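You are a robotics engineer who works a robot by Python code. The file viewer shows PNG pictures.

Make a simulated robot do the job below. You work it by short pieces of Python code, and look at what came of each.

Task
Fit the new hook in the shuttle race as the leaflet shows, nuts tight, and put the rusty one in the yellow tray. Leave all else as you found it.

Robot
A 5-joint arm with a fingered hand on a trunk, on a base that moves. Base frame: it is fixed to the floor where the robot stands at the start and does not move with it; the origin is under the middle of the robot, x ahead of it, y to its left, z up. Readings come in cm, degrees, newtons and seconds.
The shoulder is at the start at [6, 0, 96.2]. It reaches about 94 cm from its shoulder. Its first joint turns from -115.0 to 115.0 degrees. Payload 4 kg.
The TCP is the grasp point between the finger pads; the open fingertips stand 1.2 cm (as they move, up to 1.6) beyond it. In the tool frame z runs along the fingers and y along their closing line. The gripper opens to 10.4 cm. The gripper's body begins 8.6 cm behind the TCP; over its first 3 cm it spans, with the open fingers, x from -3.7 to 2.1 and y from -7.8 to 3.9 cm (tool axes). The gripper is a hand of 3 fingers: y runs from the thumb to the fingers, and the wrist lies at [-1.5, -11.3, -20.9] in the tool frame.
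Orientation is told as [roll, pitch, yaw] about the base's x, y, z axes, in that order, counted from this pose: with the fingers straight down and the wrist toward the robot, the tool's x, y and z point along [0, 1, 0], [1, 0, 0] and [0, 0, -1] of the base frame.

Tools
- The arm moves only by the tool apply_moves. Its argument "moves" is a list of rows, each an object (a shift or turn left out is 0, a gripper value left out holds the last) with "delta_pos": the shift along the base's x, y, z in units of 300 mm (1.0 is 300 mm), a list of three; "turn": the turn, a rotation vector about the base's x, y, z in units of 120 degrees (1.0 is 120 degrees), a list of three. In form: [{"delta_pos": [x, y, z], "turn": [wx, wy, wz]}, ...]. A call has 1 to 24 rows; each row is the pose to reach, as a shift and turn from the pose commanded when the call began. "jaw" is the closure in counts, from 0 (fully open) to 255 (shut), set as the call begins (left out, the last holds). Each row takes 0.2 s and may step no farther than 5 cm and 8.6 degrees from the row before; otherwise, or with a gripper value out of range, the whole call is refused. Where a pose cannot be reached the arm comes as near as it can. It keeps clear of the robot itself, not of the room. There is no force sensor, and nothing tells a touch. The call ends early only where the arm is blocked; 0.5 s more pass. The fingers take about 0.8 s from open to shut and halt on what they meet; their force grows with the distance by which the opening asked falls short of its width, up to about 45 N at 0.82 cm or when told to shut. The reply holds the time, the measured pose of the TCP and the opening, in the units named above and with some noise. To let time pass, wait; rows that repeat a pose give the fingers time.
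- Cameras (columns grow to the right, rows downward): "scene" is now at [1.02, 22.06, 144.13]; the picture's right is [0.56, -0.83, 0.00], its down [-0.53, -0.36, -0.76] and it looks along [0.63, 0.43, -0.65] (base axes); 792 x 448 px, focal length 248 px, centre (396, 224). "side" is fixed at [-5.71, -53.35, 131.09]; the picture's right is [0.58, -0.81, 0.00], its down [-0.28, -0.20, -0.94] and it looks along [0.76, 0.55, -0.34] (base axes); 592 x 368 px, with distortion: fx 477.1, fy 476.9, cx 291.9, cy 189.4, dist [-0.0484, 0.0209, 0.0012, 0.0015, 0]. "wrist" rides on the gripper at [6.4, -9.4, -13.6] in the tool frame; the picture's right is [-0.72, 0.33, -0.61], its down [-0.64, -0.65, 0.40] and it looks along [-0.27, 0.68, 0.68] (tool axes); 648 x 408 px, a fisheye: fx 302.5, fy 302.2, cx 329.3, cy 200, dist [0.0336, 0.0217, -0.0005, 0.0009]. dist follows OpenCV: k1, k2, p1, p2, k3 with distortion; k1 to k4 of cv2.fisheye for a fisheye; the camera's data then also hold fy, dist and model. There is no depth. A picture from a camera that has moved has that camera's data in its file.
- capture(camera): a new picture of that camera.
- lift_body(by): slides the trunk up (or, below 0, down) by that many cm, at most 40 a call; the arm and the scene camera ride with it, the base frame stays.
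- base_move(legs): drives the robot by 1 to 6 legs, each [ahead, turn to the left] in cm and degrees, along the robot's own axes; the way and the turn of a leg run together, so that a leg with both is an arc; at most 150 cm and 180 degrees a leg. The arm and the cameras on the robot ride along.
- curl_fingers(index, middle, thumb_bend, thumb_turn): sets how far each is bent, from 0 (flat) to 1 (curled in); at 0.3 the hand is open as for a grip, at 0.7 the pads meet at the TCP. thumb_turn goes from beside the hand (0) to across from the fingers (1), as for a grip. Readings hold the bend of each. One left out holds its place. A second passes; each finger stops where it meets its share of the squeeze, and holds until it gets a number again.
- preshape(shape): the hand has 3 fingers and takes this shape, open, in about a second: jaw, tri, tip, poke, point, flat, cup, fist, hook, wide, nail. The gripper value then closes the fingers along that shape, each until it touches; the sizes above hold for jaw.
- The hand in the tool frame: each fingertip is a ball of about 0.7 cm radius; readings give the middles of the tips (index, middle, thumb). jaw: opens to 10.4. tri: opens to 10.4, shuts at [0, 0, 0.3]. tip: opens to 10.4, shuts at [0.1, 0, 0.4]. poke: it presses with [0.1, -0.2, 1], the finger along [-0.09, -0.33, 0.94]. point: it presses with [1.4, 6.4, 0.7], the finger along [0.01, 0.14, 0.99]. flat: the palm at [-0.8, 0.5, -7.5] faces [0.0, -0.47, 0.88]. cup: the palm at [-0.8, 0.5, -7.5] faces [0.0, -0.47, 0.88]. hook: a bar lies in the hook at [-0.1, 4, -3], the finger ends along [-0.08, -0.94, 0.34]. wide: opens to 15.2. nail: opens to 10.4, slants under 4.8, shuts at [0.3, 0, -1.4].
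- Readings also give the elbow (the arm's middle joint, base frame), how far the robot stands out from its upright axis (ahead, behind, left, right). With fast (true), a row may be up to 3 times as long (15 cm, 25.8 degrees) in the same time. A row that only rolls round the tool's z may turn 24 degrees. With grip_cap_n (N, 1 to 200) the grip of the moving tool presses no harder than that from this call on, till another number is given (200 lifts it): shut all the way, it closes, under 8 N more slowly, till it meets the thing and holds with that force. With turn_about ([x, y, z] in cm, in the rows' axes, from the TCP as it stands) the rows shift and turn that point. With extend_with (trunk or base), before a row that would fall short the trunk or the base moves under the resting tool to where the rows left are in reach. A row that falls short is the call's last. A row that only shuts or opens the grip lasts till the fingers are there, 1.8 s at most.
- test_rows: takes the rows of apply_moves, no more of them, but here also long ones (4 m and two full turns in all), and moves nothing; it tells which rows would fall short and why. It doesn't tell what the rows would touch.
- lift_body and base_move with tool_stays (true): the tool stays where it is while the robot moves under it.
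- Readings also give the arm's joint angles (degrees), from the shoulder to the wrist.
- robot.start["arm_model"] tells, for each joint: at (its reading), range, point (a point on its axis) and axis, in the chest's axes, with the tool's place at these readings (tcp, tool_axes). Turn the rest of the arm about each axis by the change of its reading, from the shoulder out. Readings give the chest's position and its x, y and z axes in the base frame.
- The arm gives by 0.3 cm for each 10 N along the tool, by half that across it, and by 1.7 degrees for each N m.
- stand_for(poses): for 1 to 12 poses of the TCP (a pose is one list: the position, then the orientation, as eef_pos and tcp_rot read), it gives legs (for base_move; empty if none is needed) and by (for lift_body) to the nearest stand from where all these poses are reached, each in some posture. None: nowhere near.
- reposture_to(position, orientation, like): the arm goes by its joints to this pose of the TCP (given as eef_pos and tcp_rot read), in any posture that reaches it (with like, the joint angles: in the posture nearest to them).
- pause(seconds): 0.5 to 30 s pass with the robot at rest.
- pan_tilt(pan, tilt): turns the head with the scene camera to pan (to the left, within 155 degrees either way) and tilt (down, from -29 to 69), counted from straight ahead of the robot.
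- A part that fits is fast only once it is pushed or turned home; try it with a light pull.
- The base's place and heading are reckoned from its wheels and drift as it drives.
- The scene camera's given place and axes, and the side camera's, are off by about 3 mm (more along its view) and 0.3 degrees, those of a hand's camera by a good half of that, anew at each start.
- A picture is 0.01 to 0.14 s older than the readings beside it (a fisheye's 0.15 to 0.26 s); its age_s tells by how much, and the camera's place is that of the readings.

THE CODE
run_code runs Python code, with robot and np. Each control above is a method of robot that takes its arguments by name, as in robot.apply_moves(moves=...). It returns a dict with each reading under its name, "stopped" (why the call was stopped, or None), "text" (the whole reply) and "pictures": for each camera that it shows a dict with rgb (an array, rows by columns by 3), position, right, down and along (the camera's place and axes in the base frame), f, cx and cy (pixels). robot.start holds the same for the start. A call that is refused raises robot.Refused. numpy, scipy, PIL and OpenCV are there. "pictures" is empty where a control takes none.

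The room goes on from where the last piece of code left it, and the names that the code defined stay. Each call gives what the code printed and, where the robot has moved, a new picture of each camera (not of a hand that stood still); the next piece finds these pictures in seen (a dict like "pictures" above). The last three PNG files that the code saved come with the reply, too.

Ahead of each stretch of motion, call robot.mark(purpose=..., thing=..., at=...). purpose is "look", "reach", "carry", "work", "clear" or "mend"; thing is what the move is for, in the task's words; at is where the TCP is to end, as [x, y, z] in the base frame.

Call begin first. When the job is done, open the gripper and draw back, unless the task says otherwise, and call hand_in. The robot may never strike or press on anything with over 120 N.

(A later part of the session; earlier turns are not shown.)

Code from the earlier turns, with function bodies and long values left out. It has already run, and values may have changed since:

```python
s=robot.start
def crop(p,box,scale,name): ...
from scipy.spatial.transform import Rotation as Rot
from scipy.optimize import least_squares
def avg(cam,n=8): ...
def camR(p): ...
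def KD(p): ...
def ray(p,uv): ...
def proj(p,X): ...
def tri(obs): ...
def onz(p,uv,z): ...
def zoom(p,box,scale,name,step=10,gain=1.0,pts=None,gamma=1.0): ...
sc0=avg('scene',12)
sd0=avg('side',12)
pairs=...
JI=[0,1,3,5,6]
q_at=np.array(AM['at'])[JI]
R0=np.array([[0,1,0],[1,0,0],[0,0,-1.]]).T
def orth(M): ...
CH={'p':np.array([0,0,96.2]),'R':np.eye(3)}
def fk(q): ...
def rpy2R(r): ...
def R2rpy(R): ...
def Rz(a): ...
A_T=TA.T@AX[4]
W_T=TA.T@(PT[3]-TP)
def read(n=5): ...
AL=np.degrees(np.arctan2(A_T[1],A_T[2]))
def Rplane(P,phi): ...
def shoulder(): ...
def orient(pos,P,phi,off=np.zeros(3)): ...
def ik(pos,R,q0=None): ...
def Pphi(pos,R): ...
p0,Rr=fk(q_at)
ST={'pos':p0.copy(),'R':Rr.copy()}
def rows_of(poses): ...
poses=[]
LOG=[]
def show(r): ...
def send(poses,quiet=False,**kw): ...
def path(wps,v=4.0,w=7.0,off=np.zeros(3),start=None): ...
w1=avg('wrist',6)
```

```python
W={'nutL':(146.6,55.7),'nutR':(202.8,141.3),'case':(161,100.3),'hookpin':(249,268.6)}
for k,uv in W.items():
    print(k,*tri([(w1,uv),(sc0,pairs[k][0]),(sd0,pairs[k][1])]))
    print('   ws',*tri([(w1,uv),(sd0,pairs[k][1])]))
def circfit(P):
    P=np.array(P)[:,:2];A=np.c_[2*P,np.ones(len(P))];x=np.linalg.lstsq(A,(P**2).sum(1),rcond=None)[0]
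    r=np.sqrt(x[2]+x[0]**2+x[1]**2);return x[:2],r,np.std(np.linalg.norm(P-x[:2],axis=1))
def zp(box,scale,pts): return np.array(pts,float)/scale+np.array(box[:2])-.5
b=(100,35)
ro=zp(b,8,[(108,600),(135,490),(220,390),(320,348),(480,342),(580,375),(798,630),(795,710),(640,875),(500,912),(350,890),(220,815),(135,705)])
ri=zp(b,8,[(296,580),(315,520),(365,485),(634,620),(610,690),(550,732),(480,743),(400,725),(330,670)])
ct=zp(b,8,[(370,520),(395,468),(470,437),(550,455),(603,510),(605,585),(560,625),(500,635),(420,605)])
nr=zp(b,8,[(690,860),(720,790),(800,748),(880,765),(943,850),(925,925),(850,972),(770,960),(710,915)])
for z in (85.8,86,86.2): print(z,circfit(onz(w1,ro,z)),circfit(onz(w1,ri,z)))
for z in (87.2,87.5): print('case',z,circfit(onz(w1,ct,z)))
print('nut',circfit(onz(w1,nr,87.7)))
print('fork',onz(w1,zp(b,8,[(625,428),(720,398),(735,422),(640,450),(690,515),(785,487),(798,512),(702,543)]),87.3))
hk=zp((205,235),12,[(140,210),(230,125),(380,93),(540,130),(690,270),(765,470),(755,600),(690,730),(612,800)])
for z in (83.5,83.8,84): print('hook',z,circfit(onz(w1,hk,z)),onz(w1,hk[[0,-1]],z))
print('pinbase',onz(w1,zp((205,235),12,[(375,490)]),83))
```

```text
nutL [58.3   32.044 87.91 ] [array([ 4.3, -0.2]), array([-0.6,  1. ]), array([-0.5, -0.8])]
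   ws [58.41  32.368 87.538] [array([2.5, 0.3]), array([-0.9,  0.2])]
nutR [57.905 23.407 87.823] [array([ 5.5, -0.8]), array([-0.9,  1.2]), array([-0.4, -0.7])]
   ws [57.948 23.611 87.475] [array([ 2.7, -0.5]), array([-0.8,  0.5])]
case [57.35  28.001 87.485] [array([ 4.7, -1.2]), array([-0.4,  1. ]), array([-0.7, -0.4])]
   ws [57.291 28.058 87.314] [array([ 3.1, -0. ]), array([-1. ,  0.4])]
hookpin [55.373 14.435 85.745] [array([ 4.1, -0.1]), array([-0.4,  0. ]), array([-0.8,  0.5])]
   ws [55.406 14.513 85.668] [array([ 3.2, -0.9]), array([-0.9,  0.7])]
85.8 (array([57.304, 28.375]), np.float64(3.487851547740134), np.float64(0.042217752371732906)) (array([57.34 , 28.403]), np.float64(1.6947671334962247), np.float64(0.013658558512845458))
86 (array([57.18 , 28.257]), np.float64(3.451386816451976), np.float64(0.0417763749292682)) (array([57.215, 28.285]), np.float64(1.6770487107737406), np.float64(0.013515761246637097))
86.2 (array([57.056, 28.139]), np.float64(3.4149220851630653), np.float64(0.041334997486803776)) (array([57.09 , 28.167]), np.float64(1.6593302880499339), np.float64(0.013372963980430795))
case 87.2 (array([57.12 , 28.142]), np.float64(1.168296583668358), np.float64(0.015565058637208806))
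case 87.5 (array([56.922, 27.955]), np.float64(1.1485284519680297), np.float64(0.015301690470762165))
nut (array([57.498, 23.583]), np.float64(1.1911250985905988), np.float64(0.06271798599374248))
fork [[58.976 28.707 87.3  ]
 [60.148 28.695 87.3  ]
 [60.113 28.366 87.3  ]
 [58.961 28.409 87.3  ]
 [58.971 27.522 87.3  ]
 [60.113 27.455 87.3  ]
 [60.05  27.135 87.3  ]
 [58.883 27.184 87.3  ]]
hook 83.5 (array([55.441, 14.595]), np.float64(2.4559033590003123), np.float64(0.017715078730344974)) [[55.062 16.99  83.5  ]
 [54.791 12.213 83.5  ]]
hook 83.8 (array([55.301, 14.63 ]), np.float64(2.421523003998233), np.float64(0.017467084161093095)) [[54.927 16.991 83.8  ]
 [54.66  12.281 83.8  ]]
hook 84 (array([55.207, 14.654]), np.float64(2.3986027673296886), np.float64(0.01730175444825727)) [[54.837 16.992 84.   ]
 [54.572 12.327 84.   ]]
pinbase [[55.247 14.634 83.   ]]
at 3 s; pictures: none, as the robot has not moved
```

```python
def Pphi_for(psi,eps=0,ydir=np.array([0,1.,0])):
    "pitch and roll so that the tool direction ydir has azimuth psi (from the arm plane) and slopes down by eps"
    t=np.array([np.cos(np.radians(eps))*np.cos(np.radians(psi)),np.cos(np.radians(eps))*np.sin(np.radians(psi)),-np.sin(np.radians(eps))])
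    r=least_squares(lambda x:Rplane(*x)@ydir-t,[AL,-psi]); return r.x[0],r.x[1],np.linalg.norm(r.fun)
for psi in (10,15,20,25,30,40): 
    P,ph,e=Pphi_for(psi); print(psi,round(P,1),round(ph,1),e,'tilt',np.degrees(np.arccos(-Rplane(P,ph)[2,2])).round(1),Rplane(P,ph)[:,2])
r=robot.preshape(shape='tip'); show(r)
r=send(path([((57,24,92),AL,0)]),jaw=130)
w2=avg('wrist',6); zoom(w2,(0,0,648,408),2,'a.png',step=50,gain=1.3)
```

```text
10 37.7 -12.6 2.6011518420059885e-08 tilt 7.6 [ 0.023 -0.131 -0.991]
15 38.5 -18.9 2.7741636279628725e-07 tilt 11.6 [ 0.052 -0.195 -0.979]
20 39.8 -25.4 9.76704843519179e-13 tilt 15.9 [ 0.094 -0.258 -0.962]
25 41.6 -31.9 2.4908901192305127e-11 tilt 20.6 [ 0.148 -0.318 -0.936]
30 44.0 -38.8 4.761763975566096e-10 tilt 25.8 [ 0.218 -0.377 -0.9  ]
40 51.8 -53.6 9.303288843332962e-08 tilt 39.2 [ 0.406 -0.484 -0.775]
{'stopped': None, 'time': 4.0, 'eef_pos': [55.89, 13.01, 91.39], 'tcp_rot': [-0.1, 0.1, 12.9], 'opening': 9.79, 'bend': [0.31, 0.92, 0.3, 0.97], 'fingertips': [[0.04, 5.76, 0.19], [-0.85, -0.41, -4.48], [-0.02, -5.91, 0.22]], 'joint angles': [-12.8, 8.8, 0.0, 115.4, 0.0, 18.9, -0.1], 'chest position': [-0.13, -0.11, 96.2]}
 err pos [-0.11  0.01 -0.11] rot [-0.12   0.075  0.004]
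{'stopped': None, 'time': 5.1, 'eef_pos': [56.85, 23.73, 92.04], 'tcp_rot': [-0.1, -0.1, 23.7], 'opening': 5.07, 'bend': [0.53, 0.93, 0.46, 1.0], 'fingertips': [[0.03, 2.92, 0.49], [-0.89, -0.42, -4.63], [-0.01, -3.42, 0.36]], 'joint angles': [-23.5, 15.2, 0.0, 105.9, 0.0, 21.8, -0.1], 'chest position': [-0.13, -0.13, 96.2]}
 err pos [-0.15 -0.27  0.04] rot [-0.051 -0.132  0.037]
at 5 s; pictures: scene, wrist, side, a.png
```

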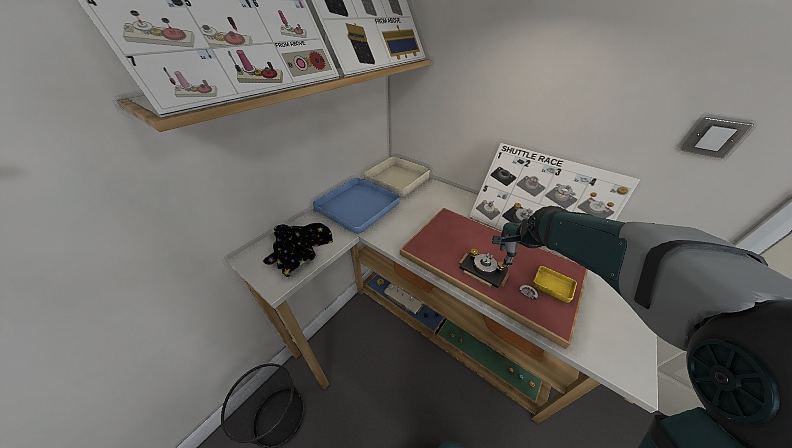

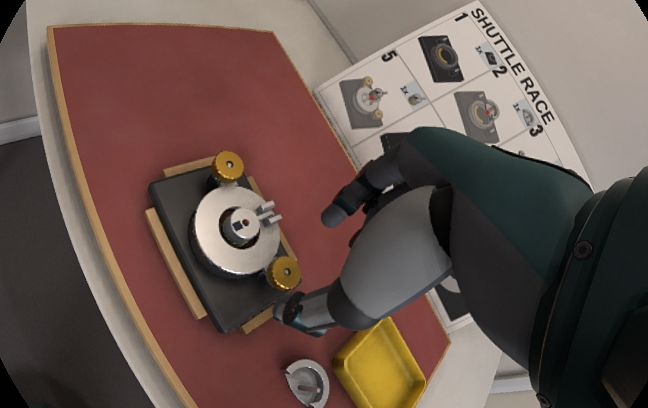

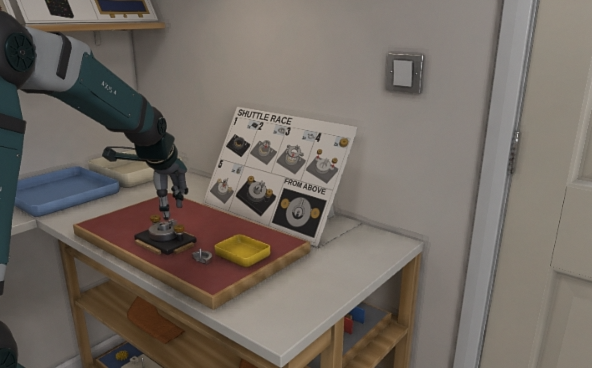

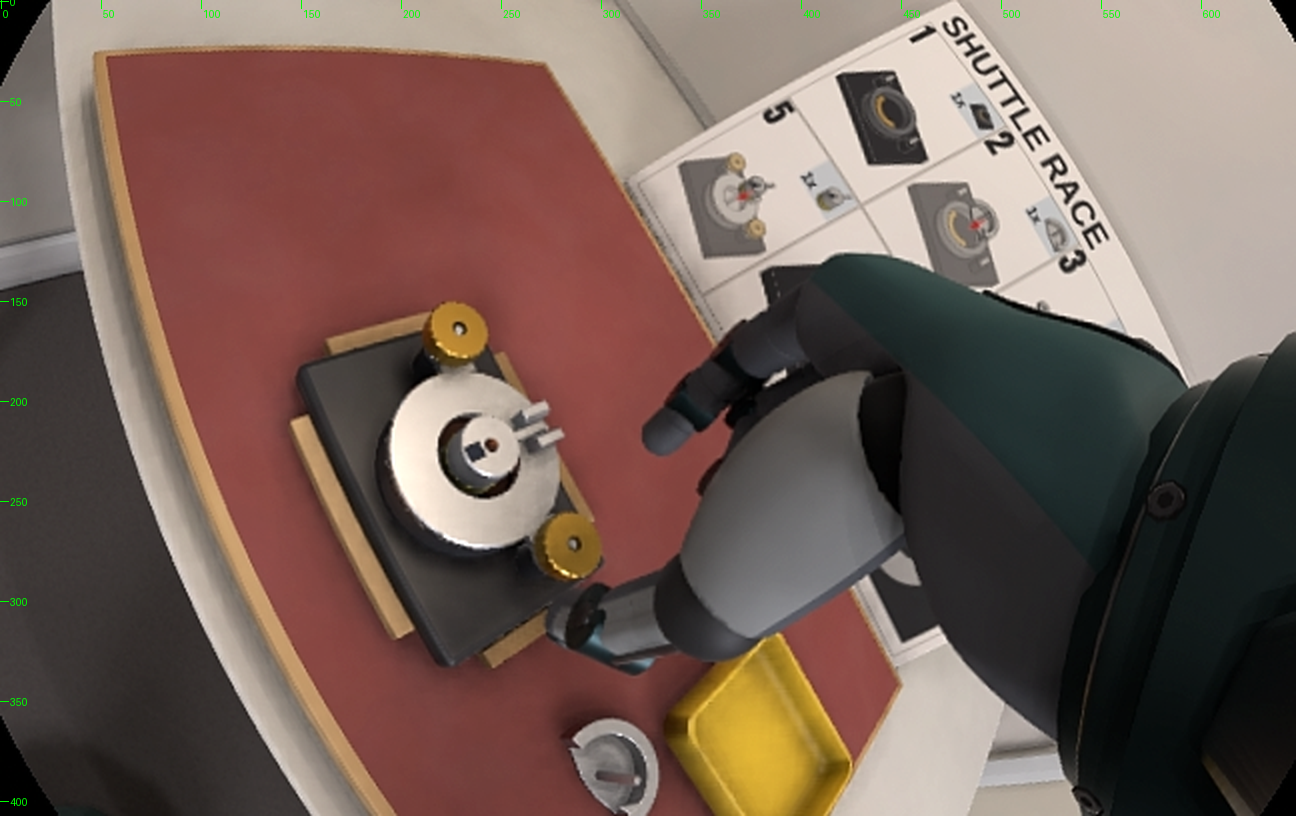

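```python
def camtool(p,r):
    R=rpy2R(r['tcp_rot']); return R.T@(p['position']-np.array(r['eef_pos'])),R.T@camR(p)
for p,rr in((s['pictures']['wrist'],s),(w1,LOG[0]),(w2,LOG[1]),(r['pictures']['wrist'],r)):
    print(*camtool(p,rr))
print(w2['position'],[robot.capture(camera='wrist')['pictures']['wrist']['position'] for _ in range(5)])
zoom(w2,(180,145,310,295),8,'a.png',gain=1.2)
zoom(w2,(275,350,340,408),12,'b.png',gain=1.3)
zoom(w2,(330,20,530,160),6,'c.png',gain=1.3,step=0)
```

```text
Traceback (most recent call last):
  File "code10", line 4, in <module>
    for p,rr in((s['pictures']['wrist'],s),(w1,LOG[0]),(w2,LOG[1]),(r['pictures']['wrist'],r)):
                                                                    ~~~~~~~~~~~~~^^^^^^^^^
KeyError: 'wrist'
at 5 s; pictures: none, as the robot has not moved
```

```python
print(r['pictures'].keys())
for p,rr in((s['pictures']['wrist'],s),(w1,LOG[0]),(w2,LOG[1])):
    print(*camtool(p,rr))
print(w2['position'],[robot.capture(camera='wrist')['pictures']['wrist']['position'] for _ in range(5)])
zoom(w2,(180,145,310,295),8,'a.png',gain=1.2)
zoom(w2,(275,350,340,408),12,'b.png',gain=1.3)
zoom(w2,(330,20,530,160),6,'c.png',gain=1.3,step=0)
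```

```text
dict_keys([])
[  6.327  -9.089 -13.516] [[-0.721 -0.639 -0.267]
 [ 0.327 -0.654  0.683]
 [-0.611  0.405  0.68 ]]
[  6.348  -9.332 -13.539] [[-0.719 -0.64  -0.271]
 [ 0.324 -0.654  0.684]
 [-0.615  0.404  0.677]]
[  6.296  -9.248 -13.467] [[-0.721 -0.639 -0.268]
 [ 0.325 -0.654  0.683]
 [-0.612  0.405  0.679]]
[ 45.82  25.79 105.48] [array([ 45.82,  25.79, 105.48]), array([ 45.82,  25.79, 105.48]), array([ 45.82,  25.79, 105.48]), array([ 45.82,  25.79, 105.48]), array([ 45.82,  25.79, 105.48])]
at 5 s; pictures: a.png, b.png, c.png
```

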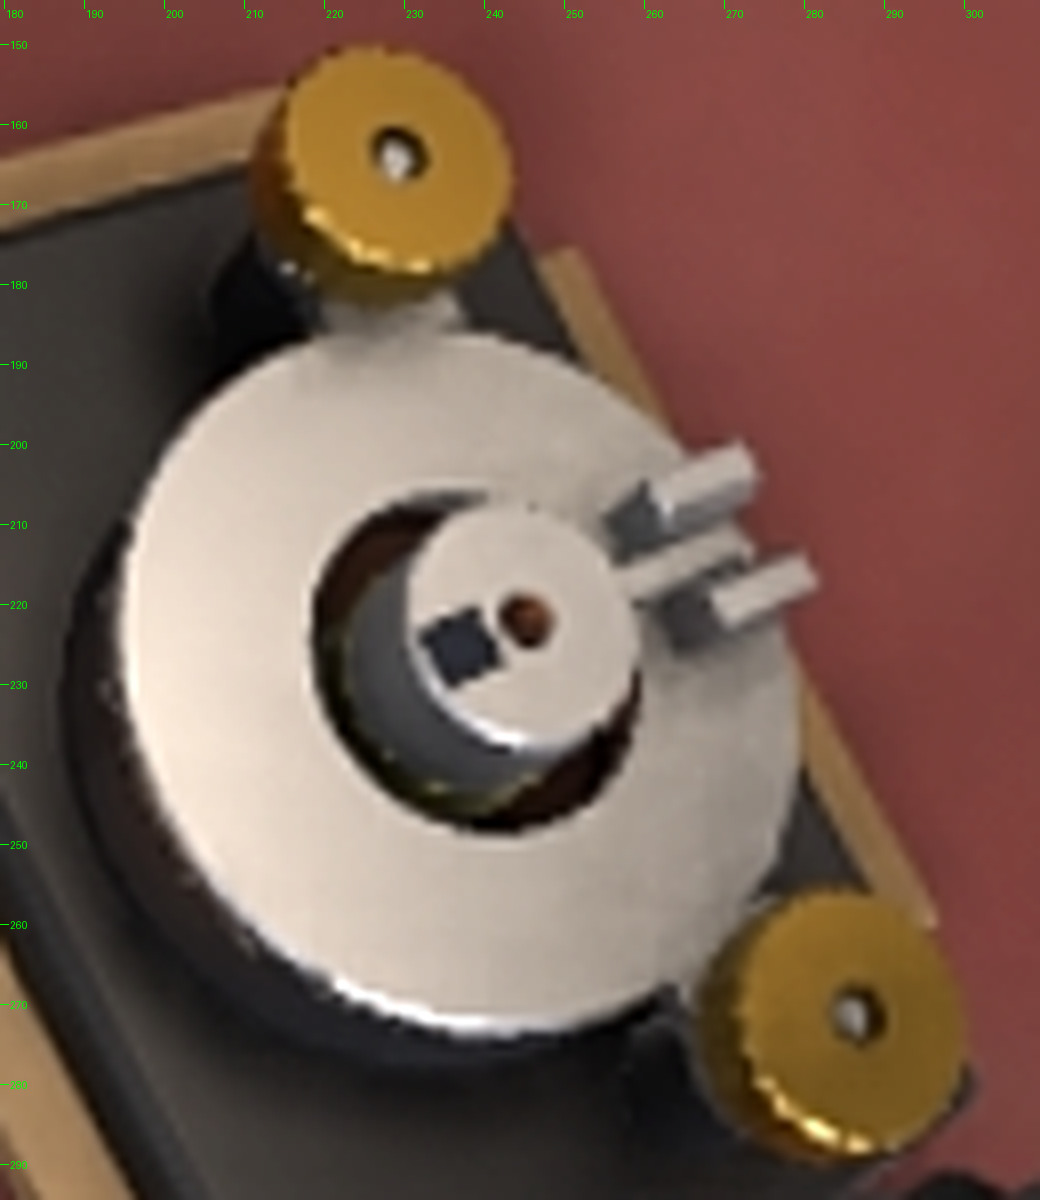

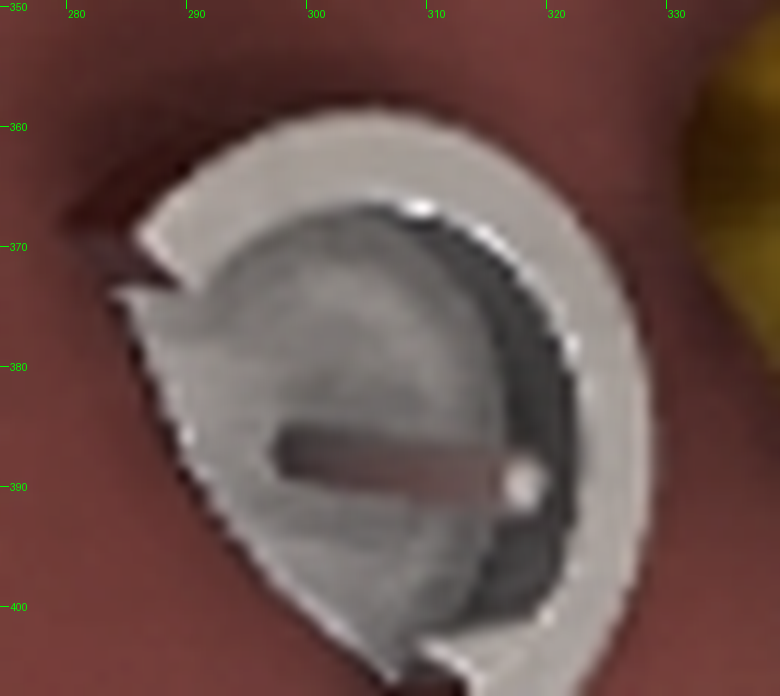

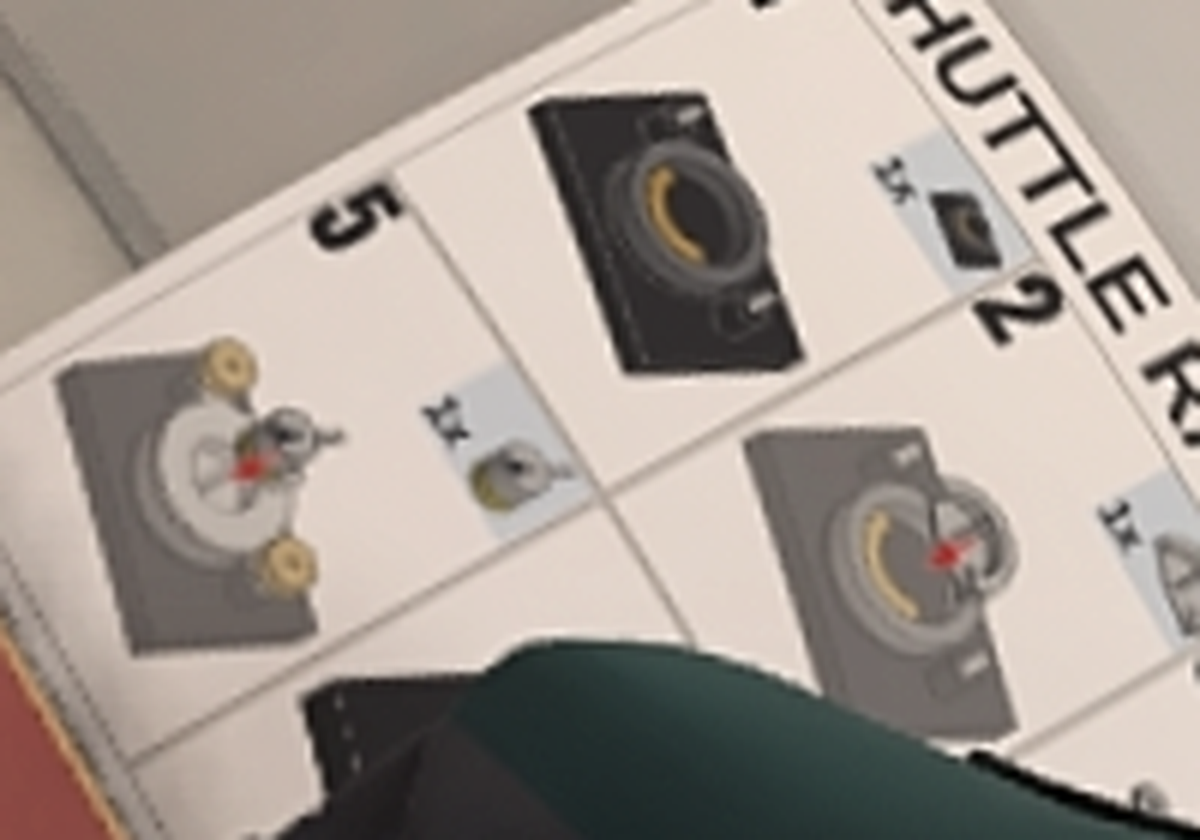

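```python
dch=np.array([-0.13,-0.12,0]); CH['p']=np.array([0,0,96.2])+dch; ST['pos']=ST['pos']+dch
for p,pos,R in((s['pictures']['wrist'],p0+dch,Rr),(w1,np.array([56,13,91.5])+dch,orient(np.array([56,13,91.5])+dch,AL,0)[0]),(w2,ST['pos'],ST['R'])):
    print(R.T@(p['position']-pos),(R.T@camR(p)).ravel())
for rr in (s,LOG[0],LOG[1]):
    q=np.array(rr['joint angles'])[JI]; print(fk(q)[0],rr['eef_pos'],R2rpy(fk(q)[1]),rr['tcp_rot'])
b2=(180,145)
W2={'nutL':zp(b2,8,(399,153)),'nutR':zp(b2,8,(858,1012)),'case':zp(b2,8,(526,620)),'hookpin':zp((275,350),12,(524,483))}
for k in W: print(k,*tri([(w1,W[k]),(w2,W2[k])]))
f1=zp(b,8,[(720,398),(735,422),(785,487),(798,512),(690,515),(702,543)]); f2=zp(b2,8,[(741,440),(755,465),(803,553),(818,582),(710,597),(725,628)])
for a,c in zip(f1,f2): print('fork',*tri([(w1,a),(w2,c)]))
print('hookcorner',*tri([(w1,hk[0]),(w2,zp((275,350),12,(133,235)))]))
ro2=zp(b2,8,[(118,620),(135,510),(200,410),(300,345),(480,334),(580,368),(660,425),(800,720),(785,830),(750,900),(650,995),(500,1036),(350,995),(230,900),(150,770)])
ri2=zp(b2,8,[(310,630),(330,550),(400,497),(460,488),(640,700),(610,780),(560,822),(490,833),(410,805),(340,730)])
for z in (85.6,85.8,86,86.2): print(z,circfit(onz(w1,ri,z))[:2],circfit(onz(w2,ri2,z))[:2],circfit(onz(w2,ro2,z)))
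# fingertips in picture
ft=np.array(r['fingertips']); uv=proj(w2,ST['pos']+ft@ST['R'].T); print(uv)
zoom(w2,(260,180,370,340),7,'a.png',gain=2,pts=uv)
```

```text
[  6.544  -9.155 -13.559] [-0.72  -0.64  -0.269  0.326 -0.654  0.683 -0.613  0.404  0.679]
[  6.446  -9.245 -13.43 ] [-0.717 -0.642 -0.271  0.327 -0.654  0.682 -0.615  0.401  0.679]
[  6.184  -9.354 -13.48 ] [-0.72  -0.64  -0.269  0.325 -0.653  0.684 -0.614  0.405  0.678]
[ 58.818 -33.034  95.403] [58.88, -32.84, 95.43] [  0.539   0.008 -34.02 ] [0.4, 0.0, -34.0]
[55.837 12.763 91.36 ] [55.9, 12.98, 91.37] [-0.123  0.204 12.959] [-0.1, 0.2, 13.0]
[56.789 23.655 91.95 ] [56.85, 23.73, 92.04] [-0.063 -0.096 23.579] [-0.1, -0.1, 23.7]
nutL [58.348 32.632 87.329] [array([-0.3,  0.2]), array([ 0.4, -0.2])]
nutR [57.765 23.698 87.386] [array([-0.3,  0.2]), array([ 0.3, -0.2])]
case [57.059 28.173 87.259] [array([-0.4,  0.3]), array([ 0.5, -0.2])]
hookpin [55.294 14.591 85.407] [array([-0.,  0.]), array([ 0., -0.])]
fork [60.272 28.811 87.111] [array([-0.3,  0.2]), array([ 0.3, -0.2])]
fork [60.331 28.546 87.009] [array([-0.2,  0.1]), array([ 0.2, -0.1])]
fork [60.22  27.557 87.109] [array([-0.4,  0.3]), array([ 0.5, -0.2])]
fork [60.183 27.243 87.099] [array([-0.3,  0.2]), array([ 0.3, -0.2])]
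fork [59.012 27.599 87.143] [array([-0.7,  0.4]), array([ 0.8, -0.4])]
fork [58.974 27.283 87.109] [array([-0.5,  0.3]), array([ 0.5, -0.3])]
hookcorner [54.963 16.993 83.648] [array([-0.3,  0.2]), array([ 0.3, -0.2])]
85.6 (array([57.464, 28.521]), np.float64(1.712485556219551)) (array([57.397, 28.284]), np.float64(1.7093769893408841)) (array([57.348, 28.246]), np.float64(3.5065717972098773), np.float64(0.02780154973937554))
85.8 (array([57.34 , 28.403]), np.float64(1.6947671334962247)) (array([57.281, 28.259]), np.float64(1.6921800377383156)) (array([57.233, 28.221]), np.float64(3.4712944149442873), np.float64(0.027521856080024446))
86 (array([57.215, 28.285]), np.float64(1.6770487107737406)) (array([57.165, 28.234]), np.float64(1.6749830861362722)) (array([57.117, 28.196]), np.float64(3.4360170326780364), np.float64(0.027242162420674582))
86.2 (array([57.09 , 28.167]), np.float64(1.6593302880499339)) (array([57.048, 28.209]), np.float64(1.6577861345324727)) (array([57.001, 28.172]), np.float64(3.400739650412609), np.float64(0.02696246876132366))
[[326.832 224.477]
 [383.608 248.3  ]
 [288.932 308.934]]
at 5 s; pictures: a.png
```

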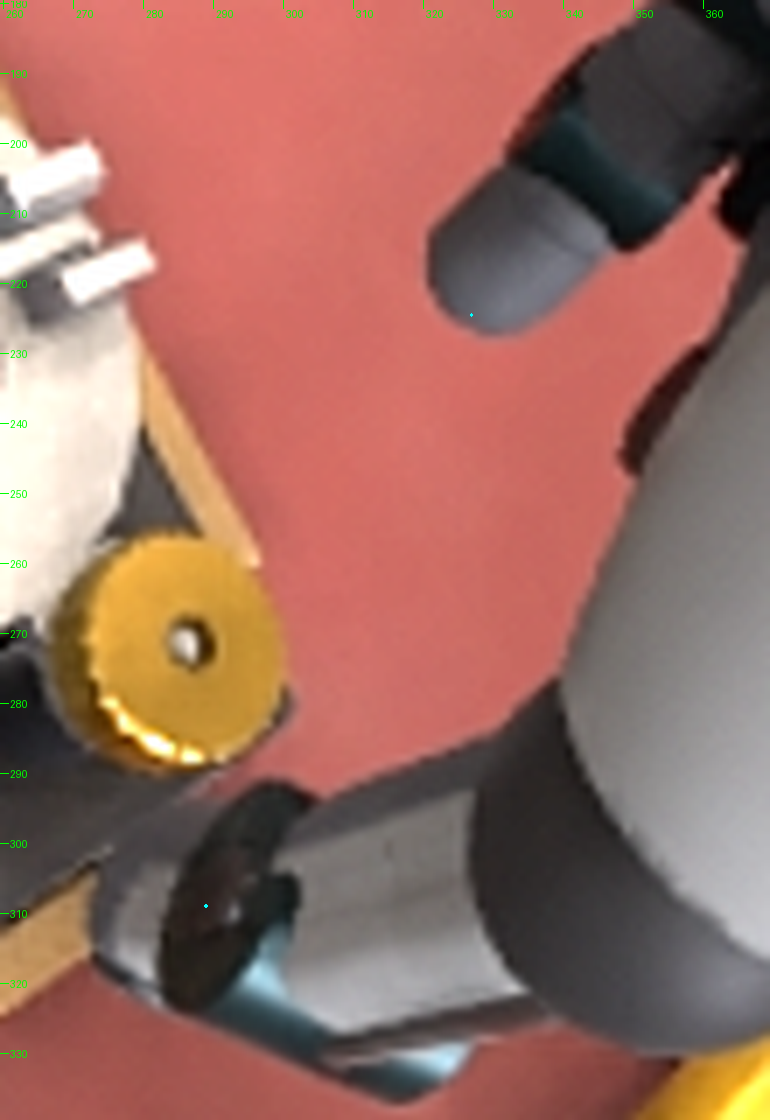

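```python
for p,rr in((s['pictures']['wrist'],s),(w1,LOG[0]),(w2,LOG[1])):
    q=np.array(rr['joint angles'])[JI]; pp,R=fk(q); print(R.T@(p['position']-pp))
CT={'position':np.array([6.35,-9.3,-13.52]),'right':np.array([-0.72,0.326,-0.613]),'down':np.array([-0.64,-0.654,0.404]),'along':np.array([-0.269,0.683,0.679])}
for k in('f','fy','cx','cy','dist','model'): CT[k]=w1[k]
def ball(p,c,r=0.7,n=40):
    d=np.array(c)-p['position']; d/=np.linalg.norm(d); u=np.cross(d,[0,0,1.]); u/=np.linalg.norm(u); v=np.cross(d,u); t=np.linspace(0,2*np.pi,n,endpoint=False)
    return proj(p,np.array(c)+r*(np.outer(np.cos(t),u)+np.outer(np.sin(t),v)))
ft0=np.array(s['fingertips'])
zoom(w1,(315,160,385,225),12,'a.png',gain=2,pts=np.vstack([ball(CT,c) for c in ft0]))
zoom(w1,(245,310,315,380),12,'b.png',gain=2,pts=np.vstack([ball(CT,c) for c in ft0]))
zoom(w2,(260,180,370,340),7,'c.png',gain=2,pts=np.vstack([ball(CT,c) for c in ft]))
```

```text
[  6.552  -9.15  -13.525]
[  6.533  -9.228 -13.552]
[  6.33   -9.177 -13.553]
at 5 s; pictures: a.png, b.png, c.png
```

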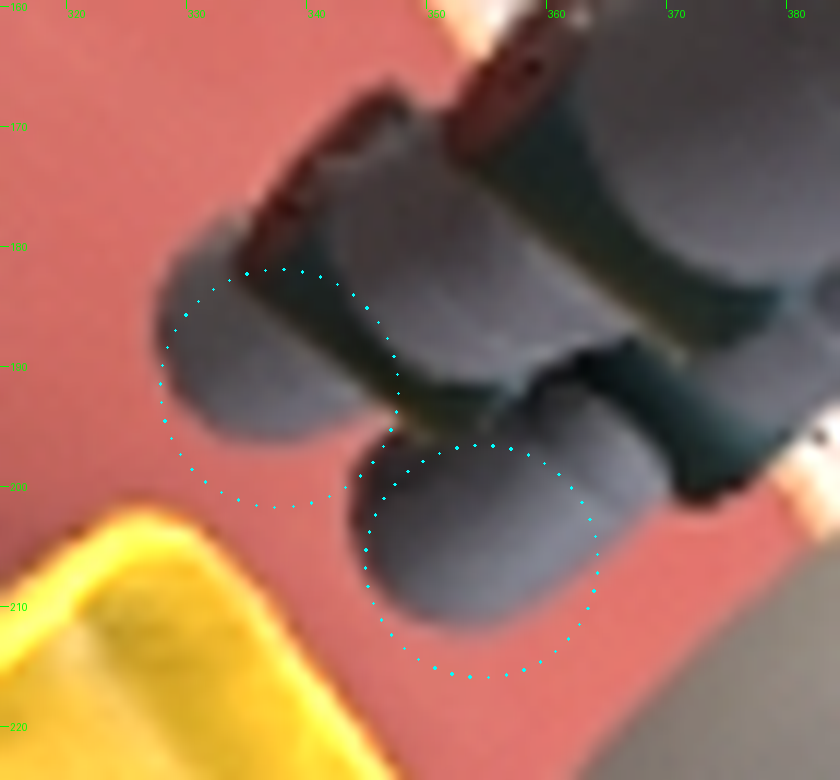

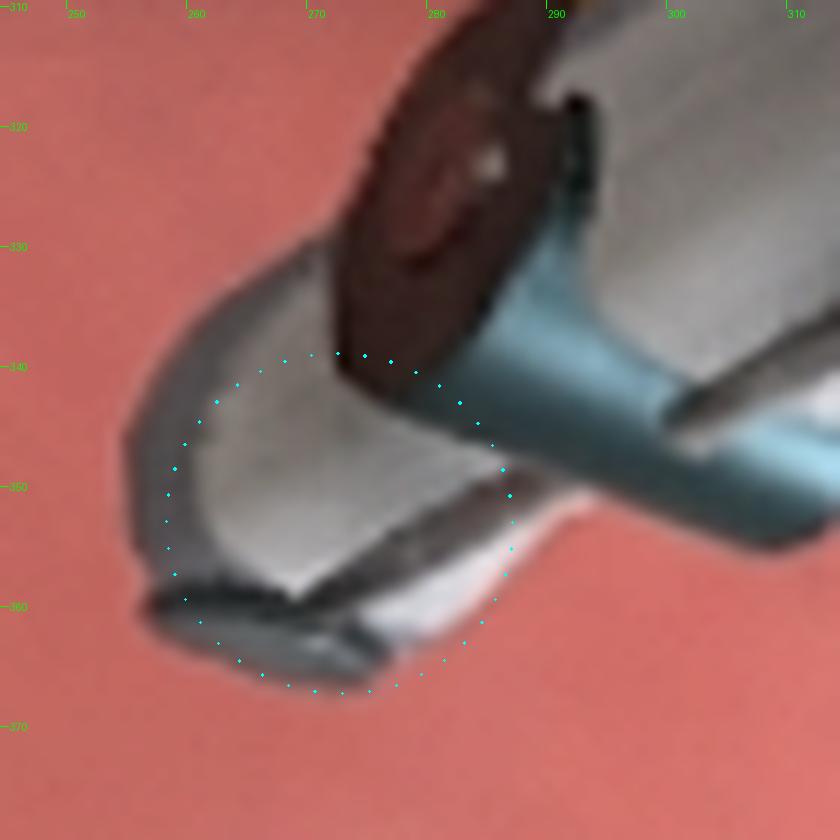

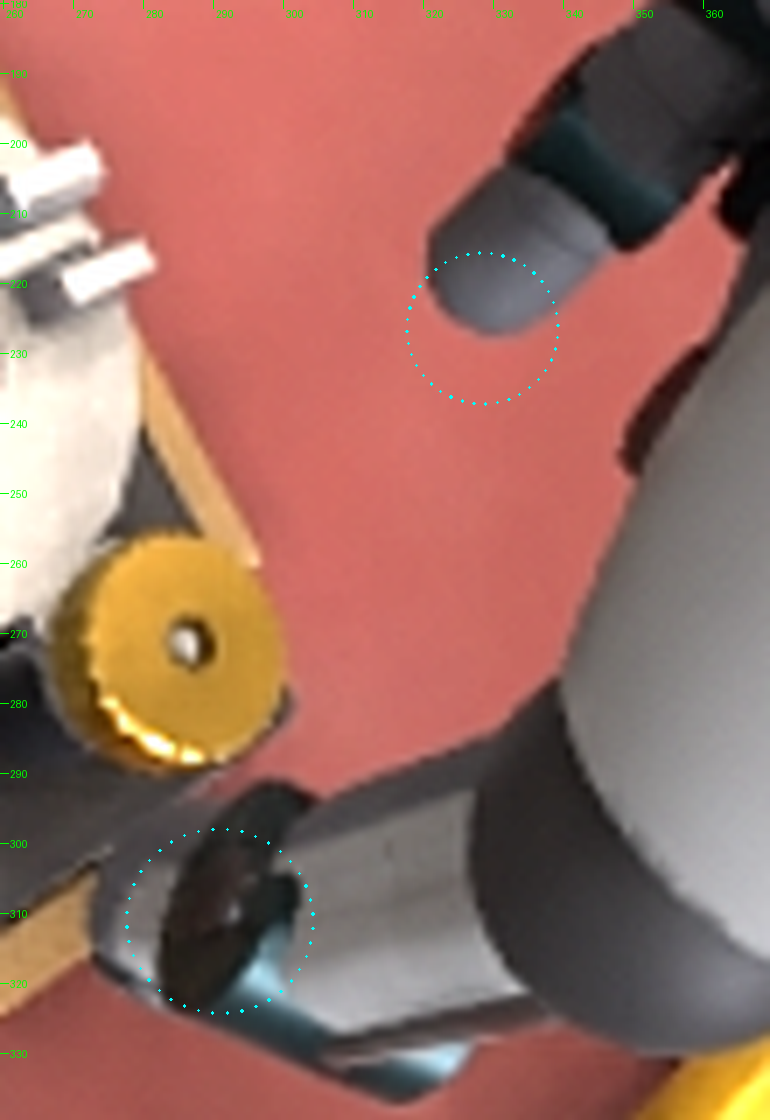

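```python
r=robot.pause(seconds=0.5); show(r)
w2b=avg('wrist',4); print(w2b['position'],w2['position'], np.abs(w2b['rgb'].astype(int)-w2['rgb']).mean())
ft=np.array(r['fingertips'])
zoom(w2b,(260,180,370,340),7,'c.png',gain=2,pts=np.vstack([ball(CT,c) for c in ft]))
print(r['text'])
```

```text
{'stopped': None, 'time': 5.6, 'eef_pos': [56.76, 23.84, 91.92], 'tcp_rot': [0.0, -0.1, 23.7], 'opening': 5.03, 'bend': [0.51, 0.93, 0.5, 1.0], 'fingertips': [[-0.1, 3.25, 0.36], [-0.89, -0.42, -4.63], [0.06, -3.4, 0.28]], 'joint angles': [-23.6, 15.2, 0.0, 105.9, 0.0, 21.8, 0.0], 'chest position': [-0.13, -0.1, 96.2]}
 err pos [-0.11 -0.04 -0.08] rot [ 0.04  -0.092  0.037]
[ 45.89  26.01 105.34] [ 45.82  25.79 105.48] 5.993116073589929
time: 5.6
eef_pos: [56.76, 23.84, 91.92]
tcp_rot: [0.0, -0.1, 23.7]
opening: 5.03
shape: tip
bend: [0.51, 0.93, 0.5, 1.0]
fingertips: [[-0.1, 3.25, 0.36], [-0.89, -0.42, -4.63], [0.06, -3.4, 0.28]]
joint angles: [-23.6, 15.2, 0.0, 105.9, 0.0, 21.8, 0.0]
elbow: [17.42, 5.4, 128.02]
trunk travel left (down, up): [-47.5, 51.5]
robot x, y, heading: [0.05, -0.16, 0.1]
stands out: [61.9, 28.6, 32.6, 32.6]
chest position: [-0.13, -0.1, 96.2]
chest axes: [[1.0, 0.0, -0.0001], [0.0, 1.0, -0.0002], [0.0001, 0.0002, 1.0]]
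head pan, tilt: [34.2, 40.2]
at 6 s; pictures: scene, wrist, side, c.png
```

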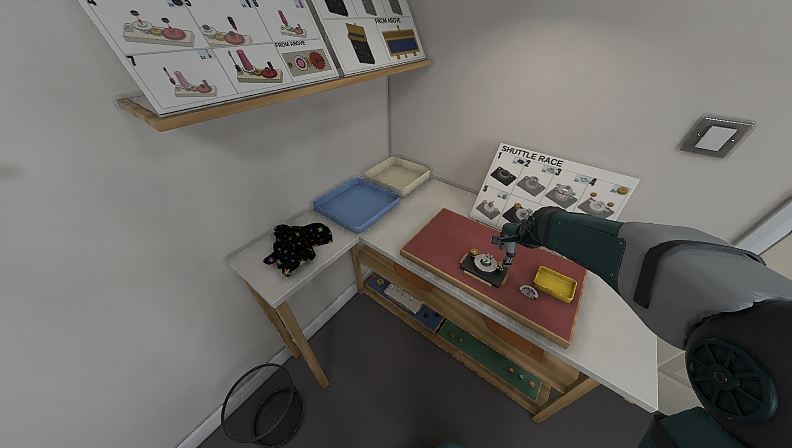

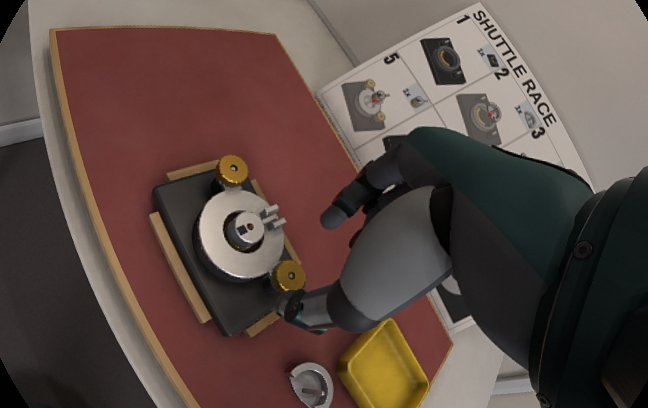

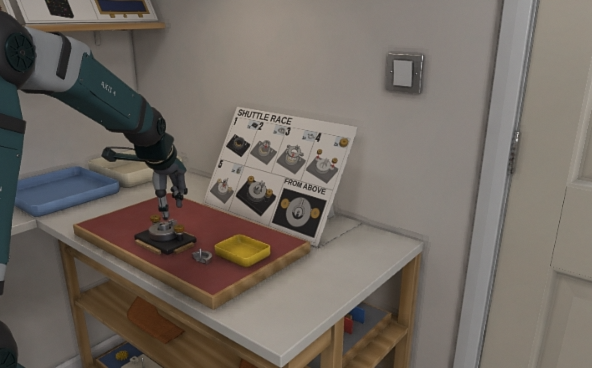

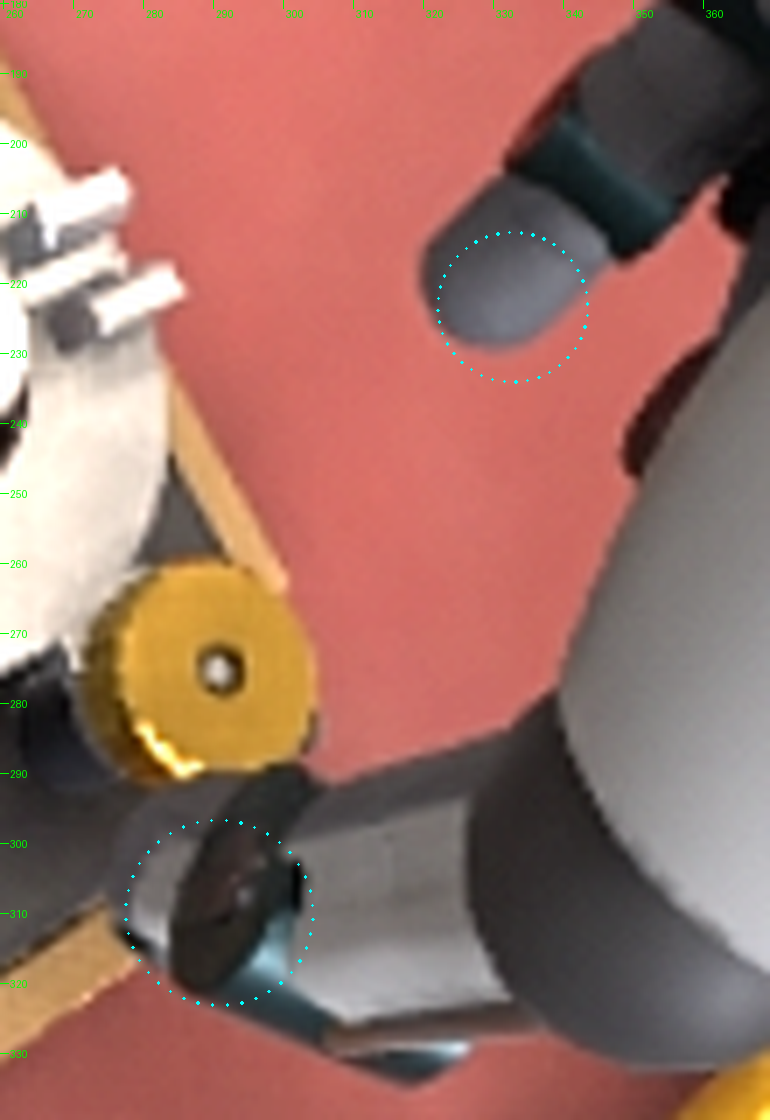

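```python
VIEWS={}
def look(name,n=5,pause=0.5):
    if pause: r=robot.pause(seconds=pause)
    else: r=ST['r']
    p=avg('wrist',n); p['r']={k:v for k,v in r.items() if k!='pictures'}; p['cmd']=(ST['pos'].copy(),ST['R'].copy()); VIEWS[name]=p
    show(r); print(' cam in cmd tool',ST['R'].T@(p['position']-ST['pos']))
    return p
w2b['r']={k:v for k,v in r.items() if k!='pictures'}; w2b['cmd']=(ST['pos'].copy(),ST['R'].copy()); VIEWS['w2b']=w2b
OFF=np.array([0,-0.05,0.37])
Pc,phc,_=Pphi_for(22)
def jawfor(o): return int(round(255*(1-o/10.3)))
r=send(path([((57.1,28.0,89.3),Pc,phc)],v=2.5,off=OFF),jaw=jawfor(3.5),quiet=True)
w3=look('w3')
zoom(w3,(210,150,390,340),6,'a.png',gain=1.3)
sd=avg('side',6); zoom(sd,(125,175,215,265),10,'b.png',gain=1.6)
```

```text
{'stopped': None, 'time': 7.6, 'eef_pos': [57.19, 28.23, 89.64], 'tcp_rot': [-17.9, 0.1, 51.3], 'opening': 3.29, 'bend': [0.56, 0.93, 0.57, 1.0], 'fingertips': [[-0.04, 2.38, 0.45], [-0.89, -0.42, -4.63], [-0.03, -2.61, 0.31]], 'joint angles': [-29.2, 19.2, 0.0, 105.4, 0.0, 14.9, -28.1], 'chest position': [-0.13, -0.1, 96.2]}
 err pos [ 0.146  0.12  -0.012] rot [-0.188 -0.074  0.104]
 cam in cmd tool [  6.325  -9.338 -13.431]
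at 8 s; pictures: scene, wrist, side, a.png, b.png
```

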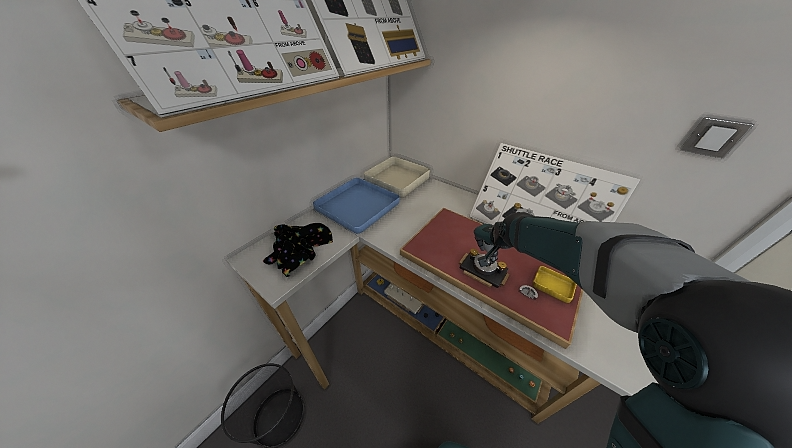

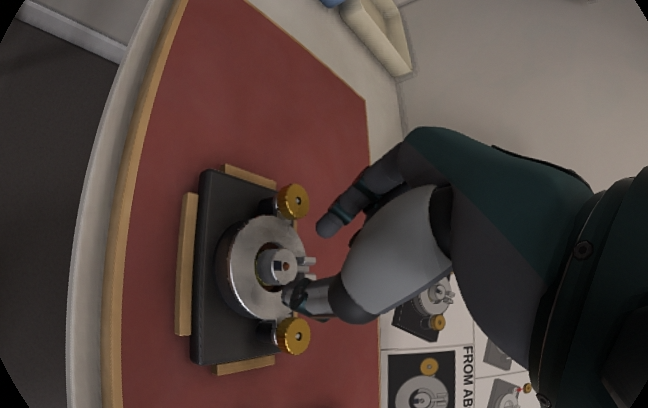

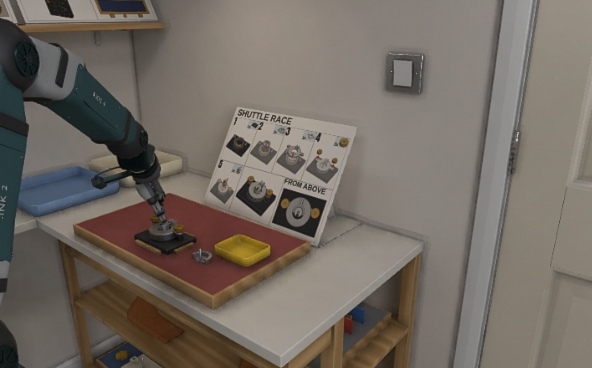

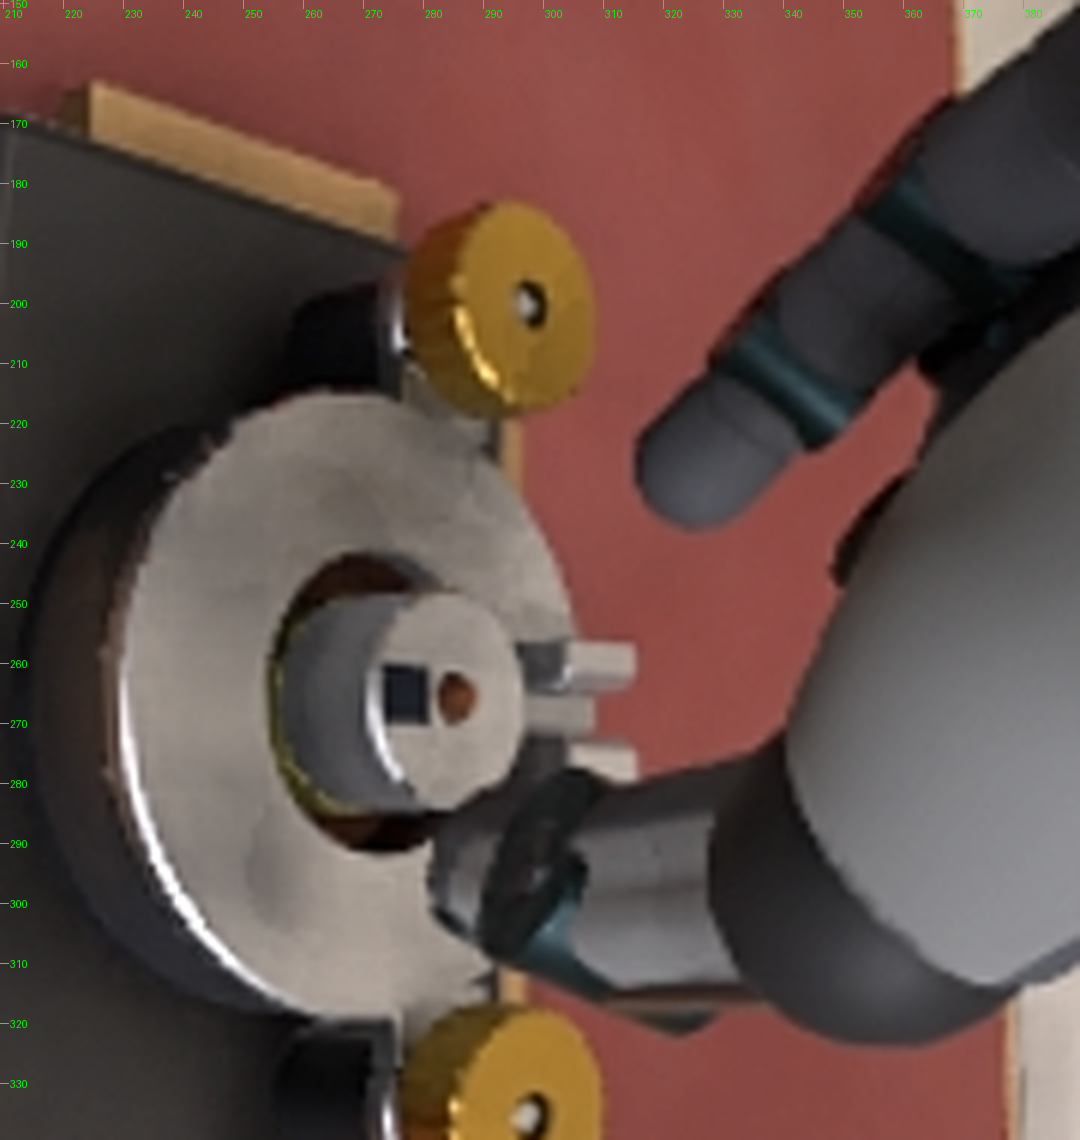

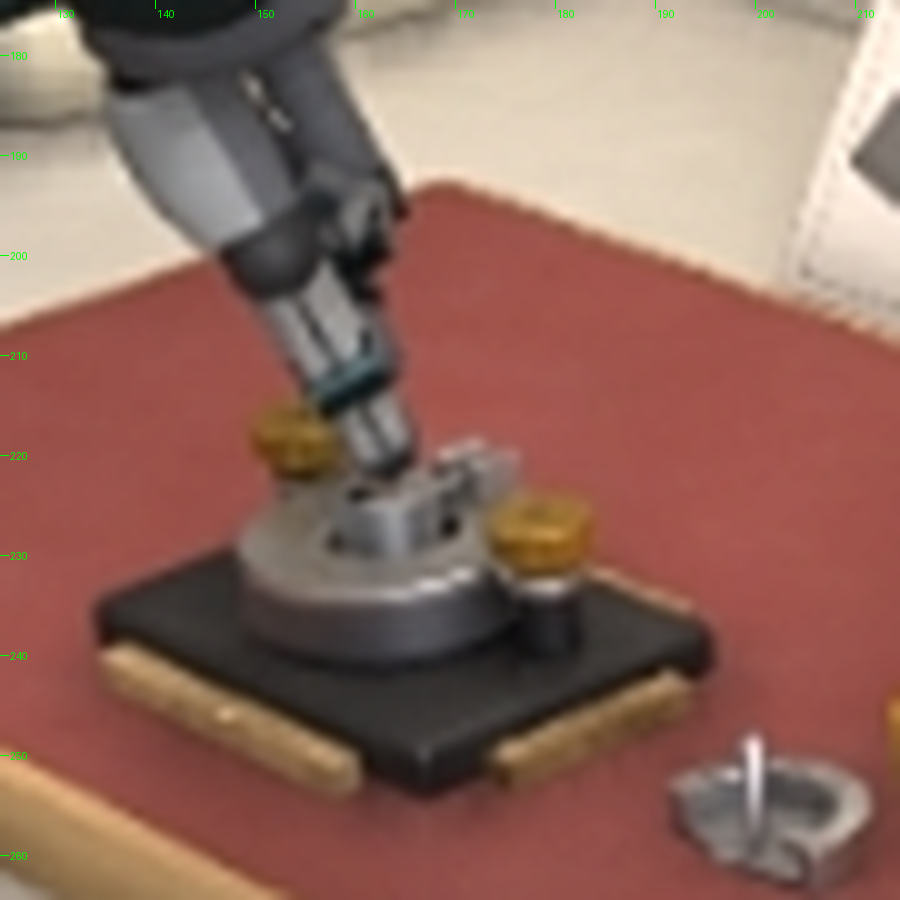

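```python
zoom(w2b,(145,145,315,345),6,'a.png',gain=1.3)
zoom(w3,(165,155,325,385),5,'b.png',gain=1.3)
zoom(w1,(65,35,240,230),6,'c.png',gain=1.3)
```

```text
at 8 s; pictures: a.png, b.png, c.png
```

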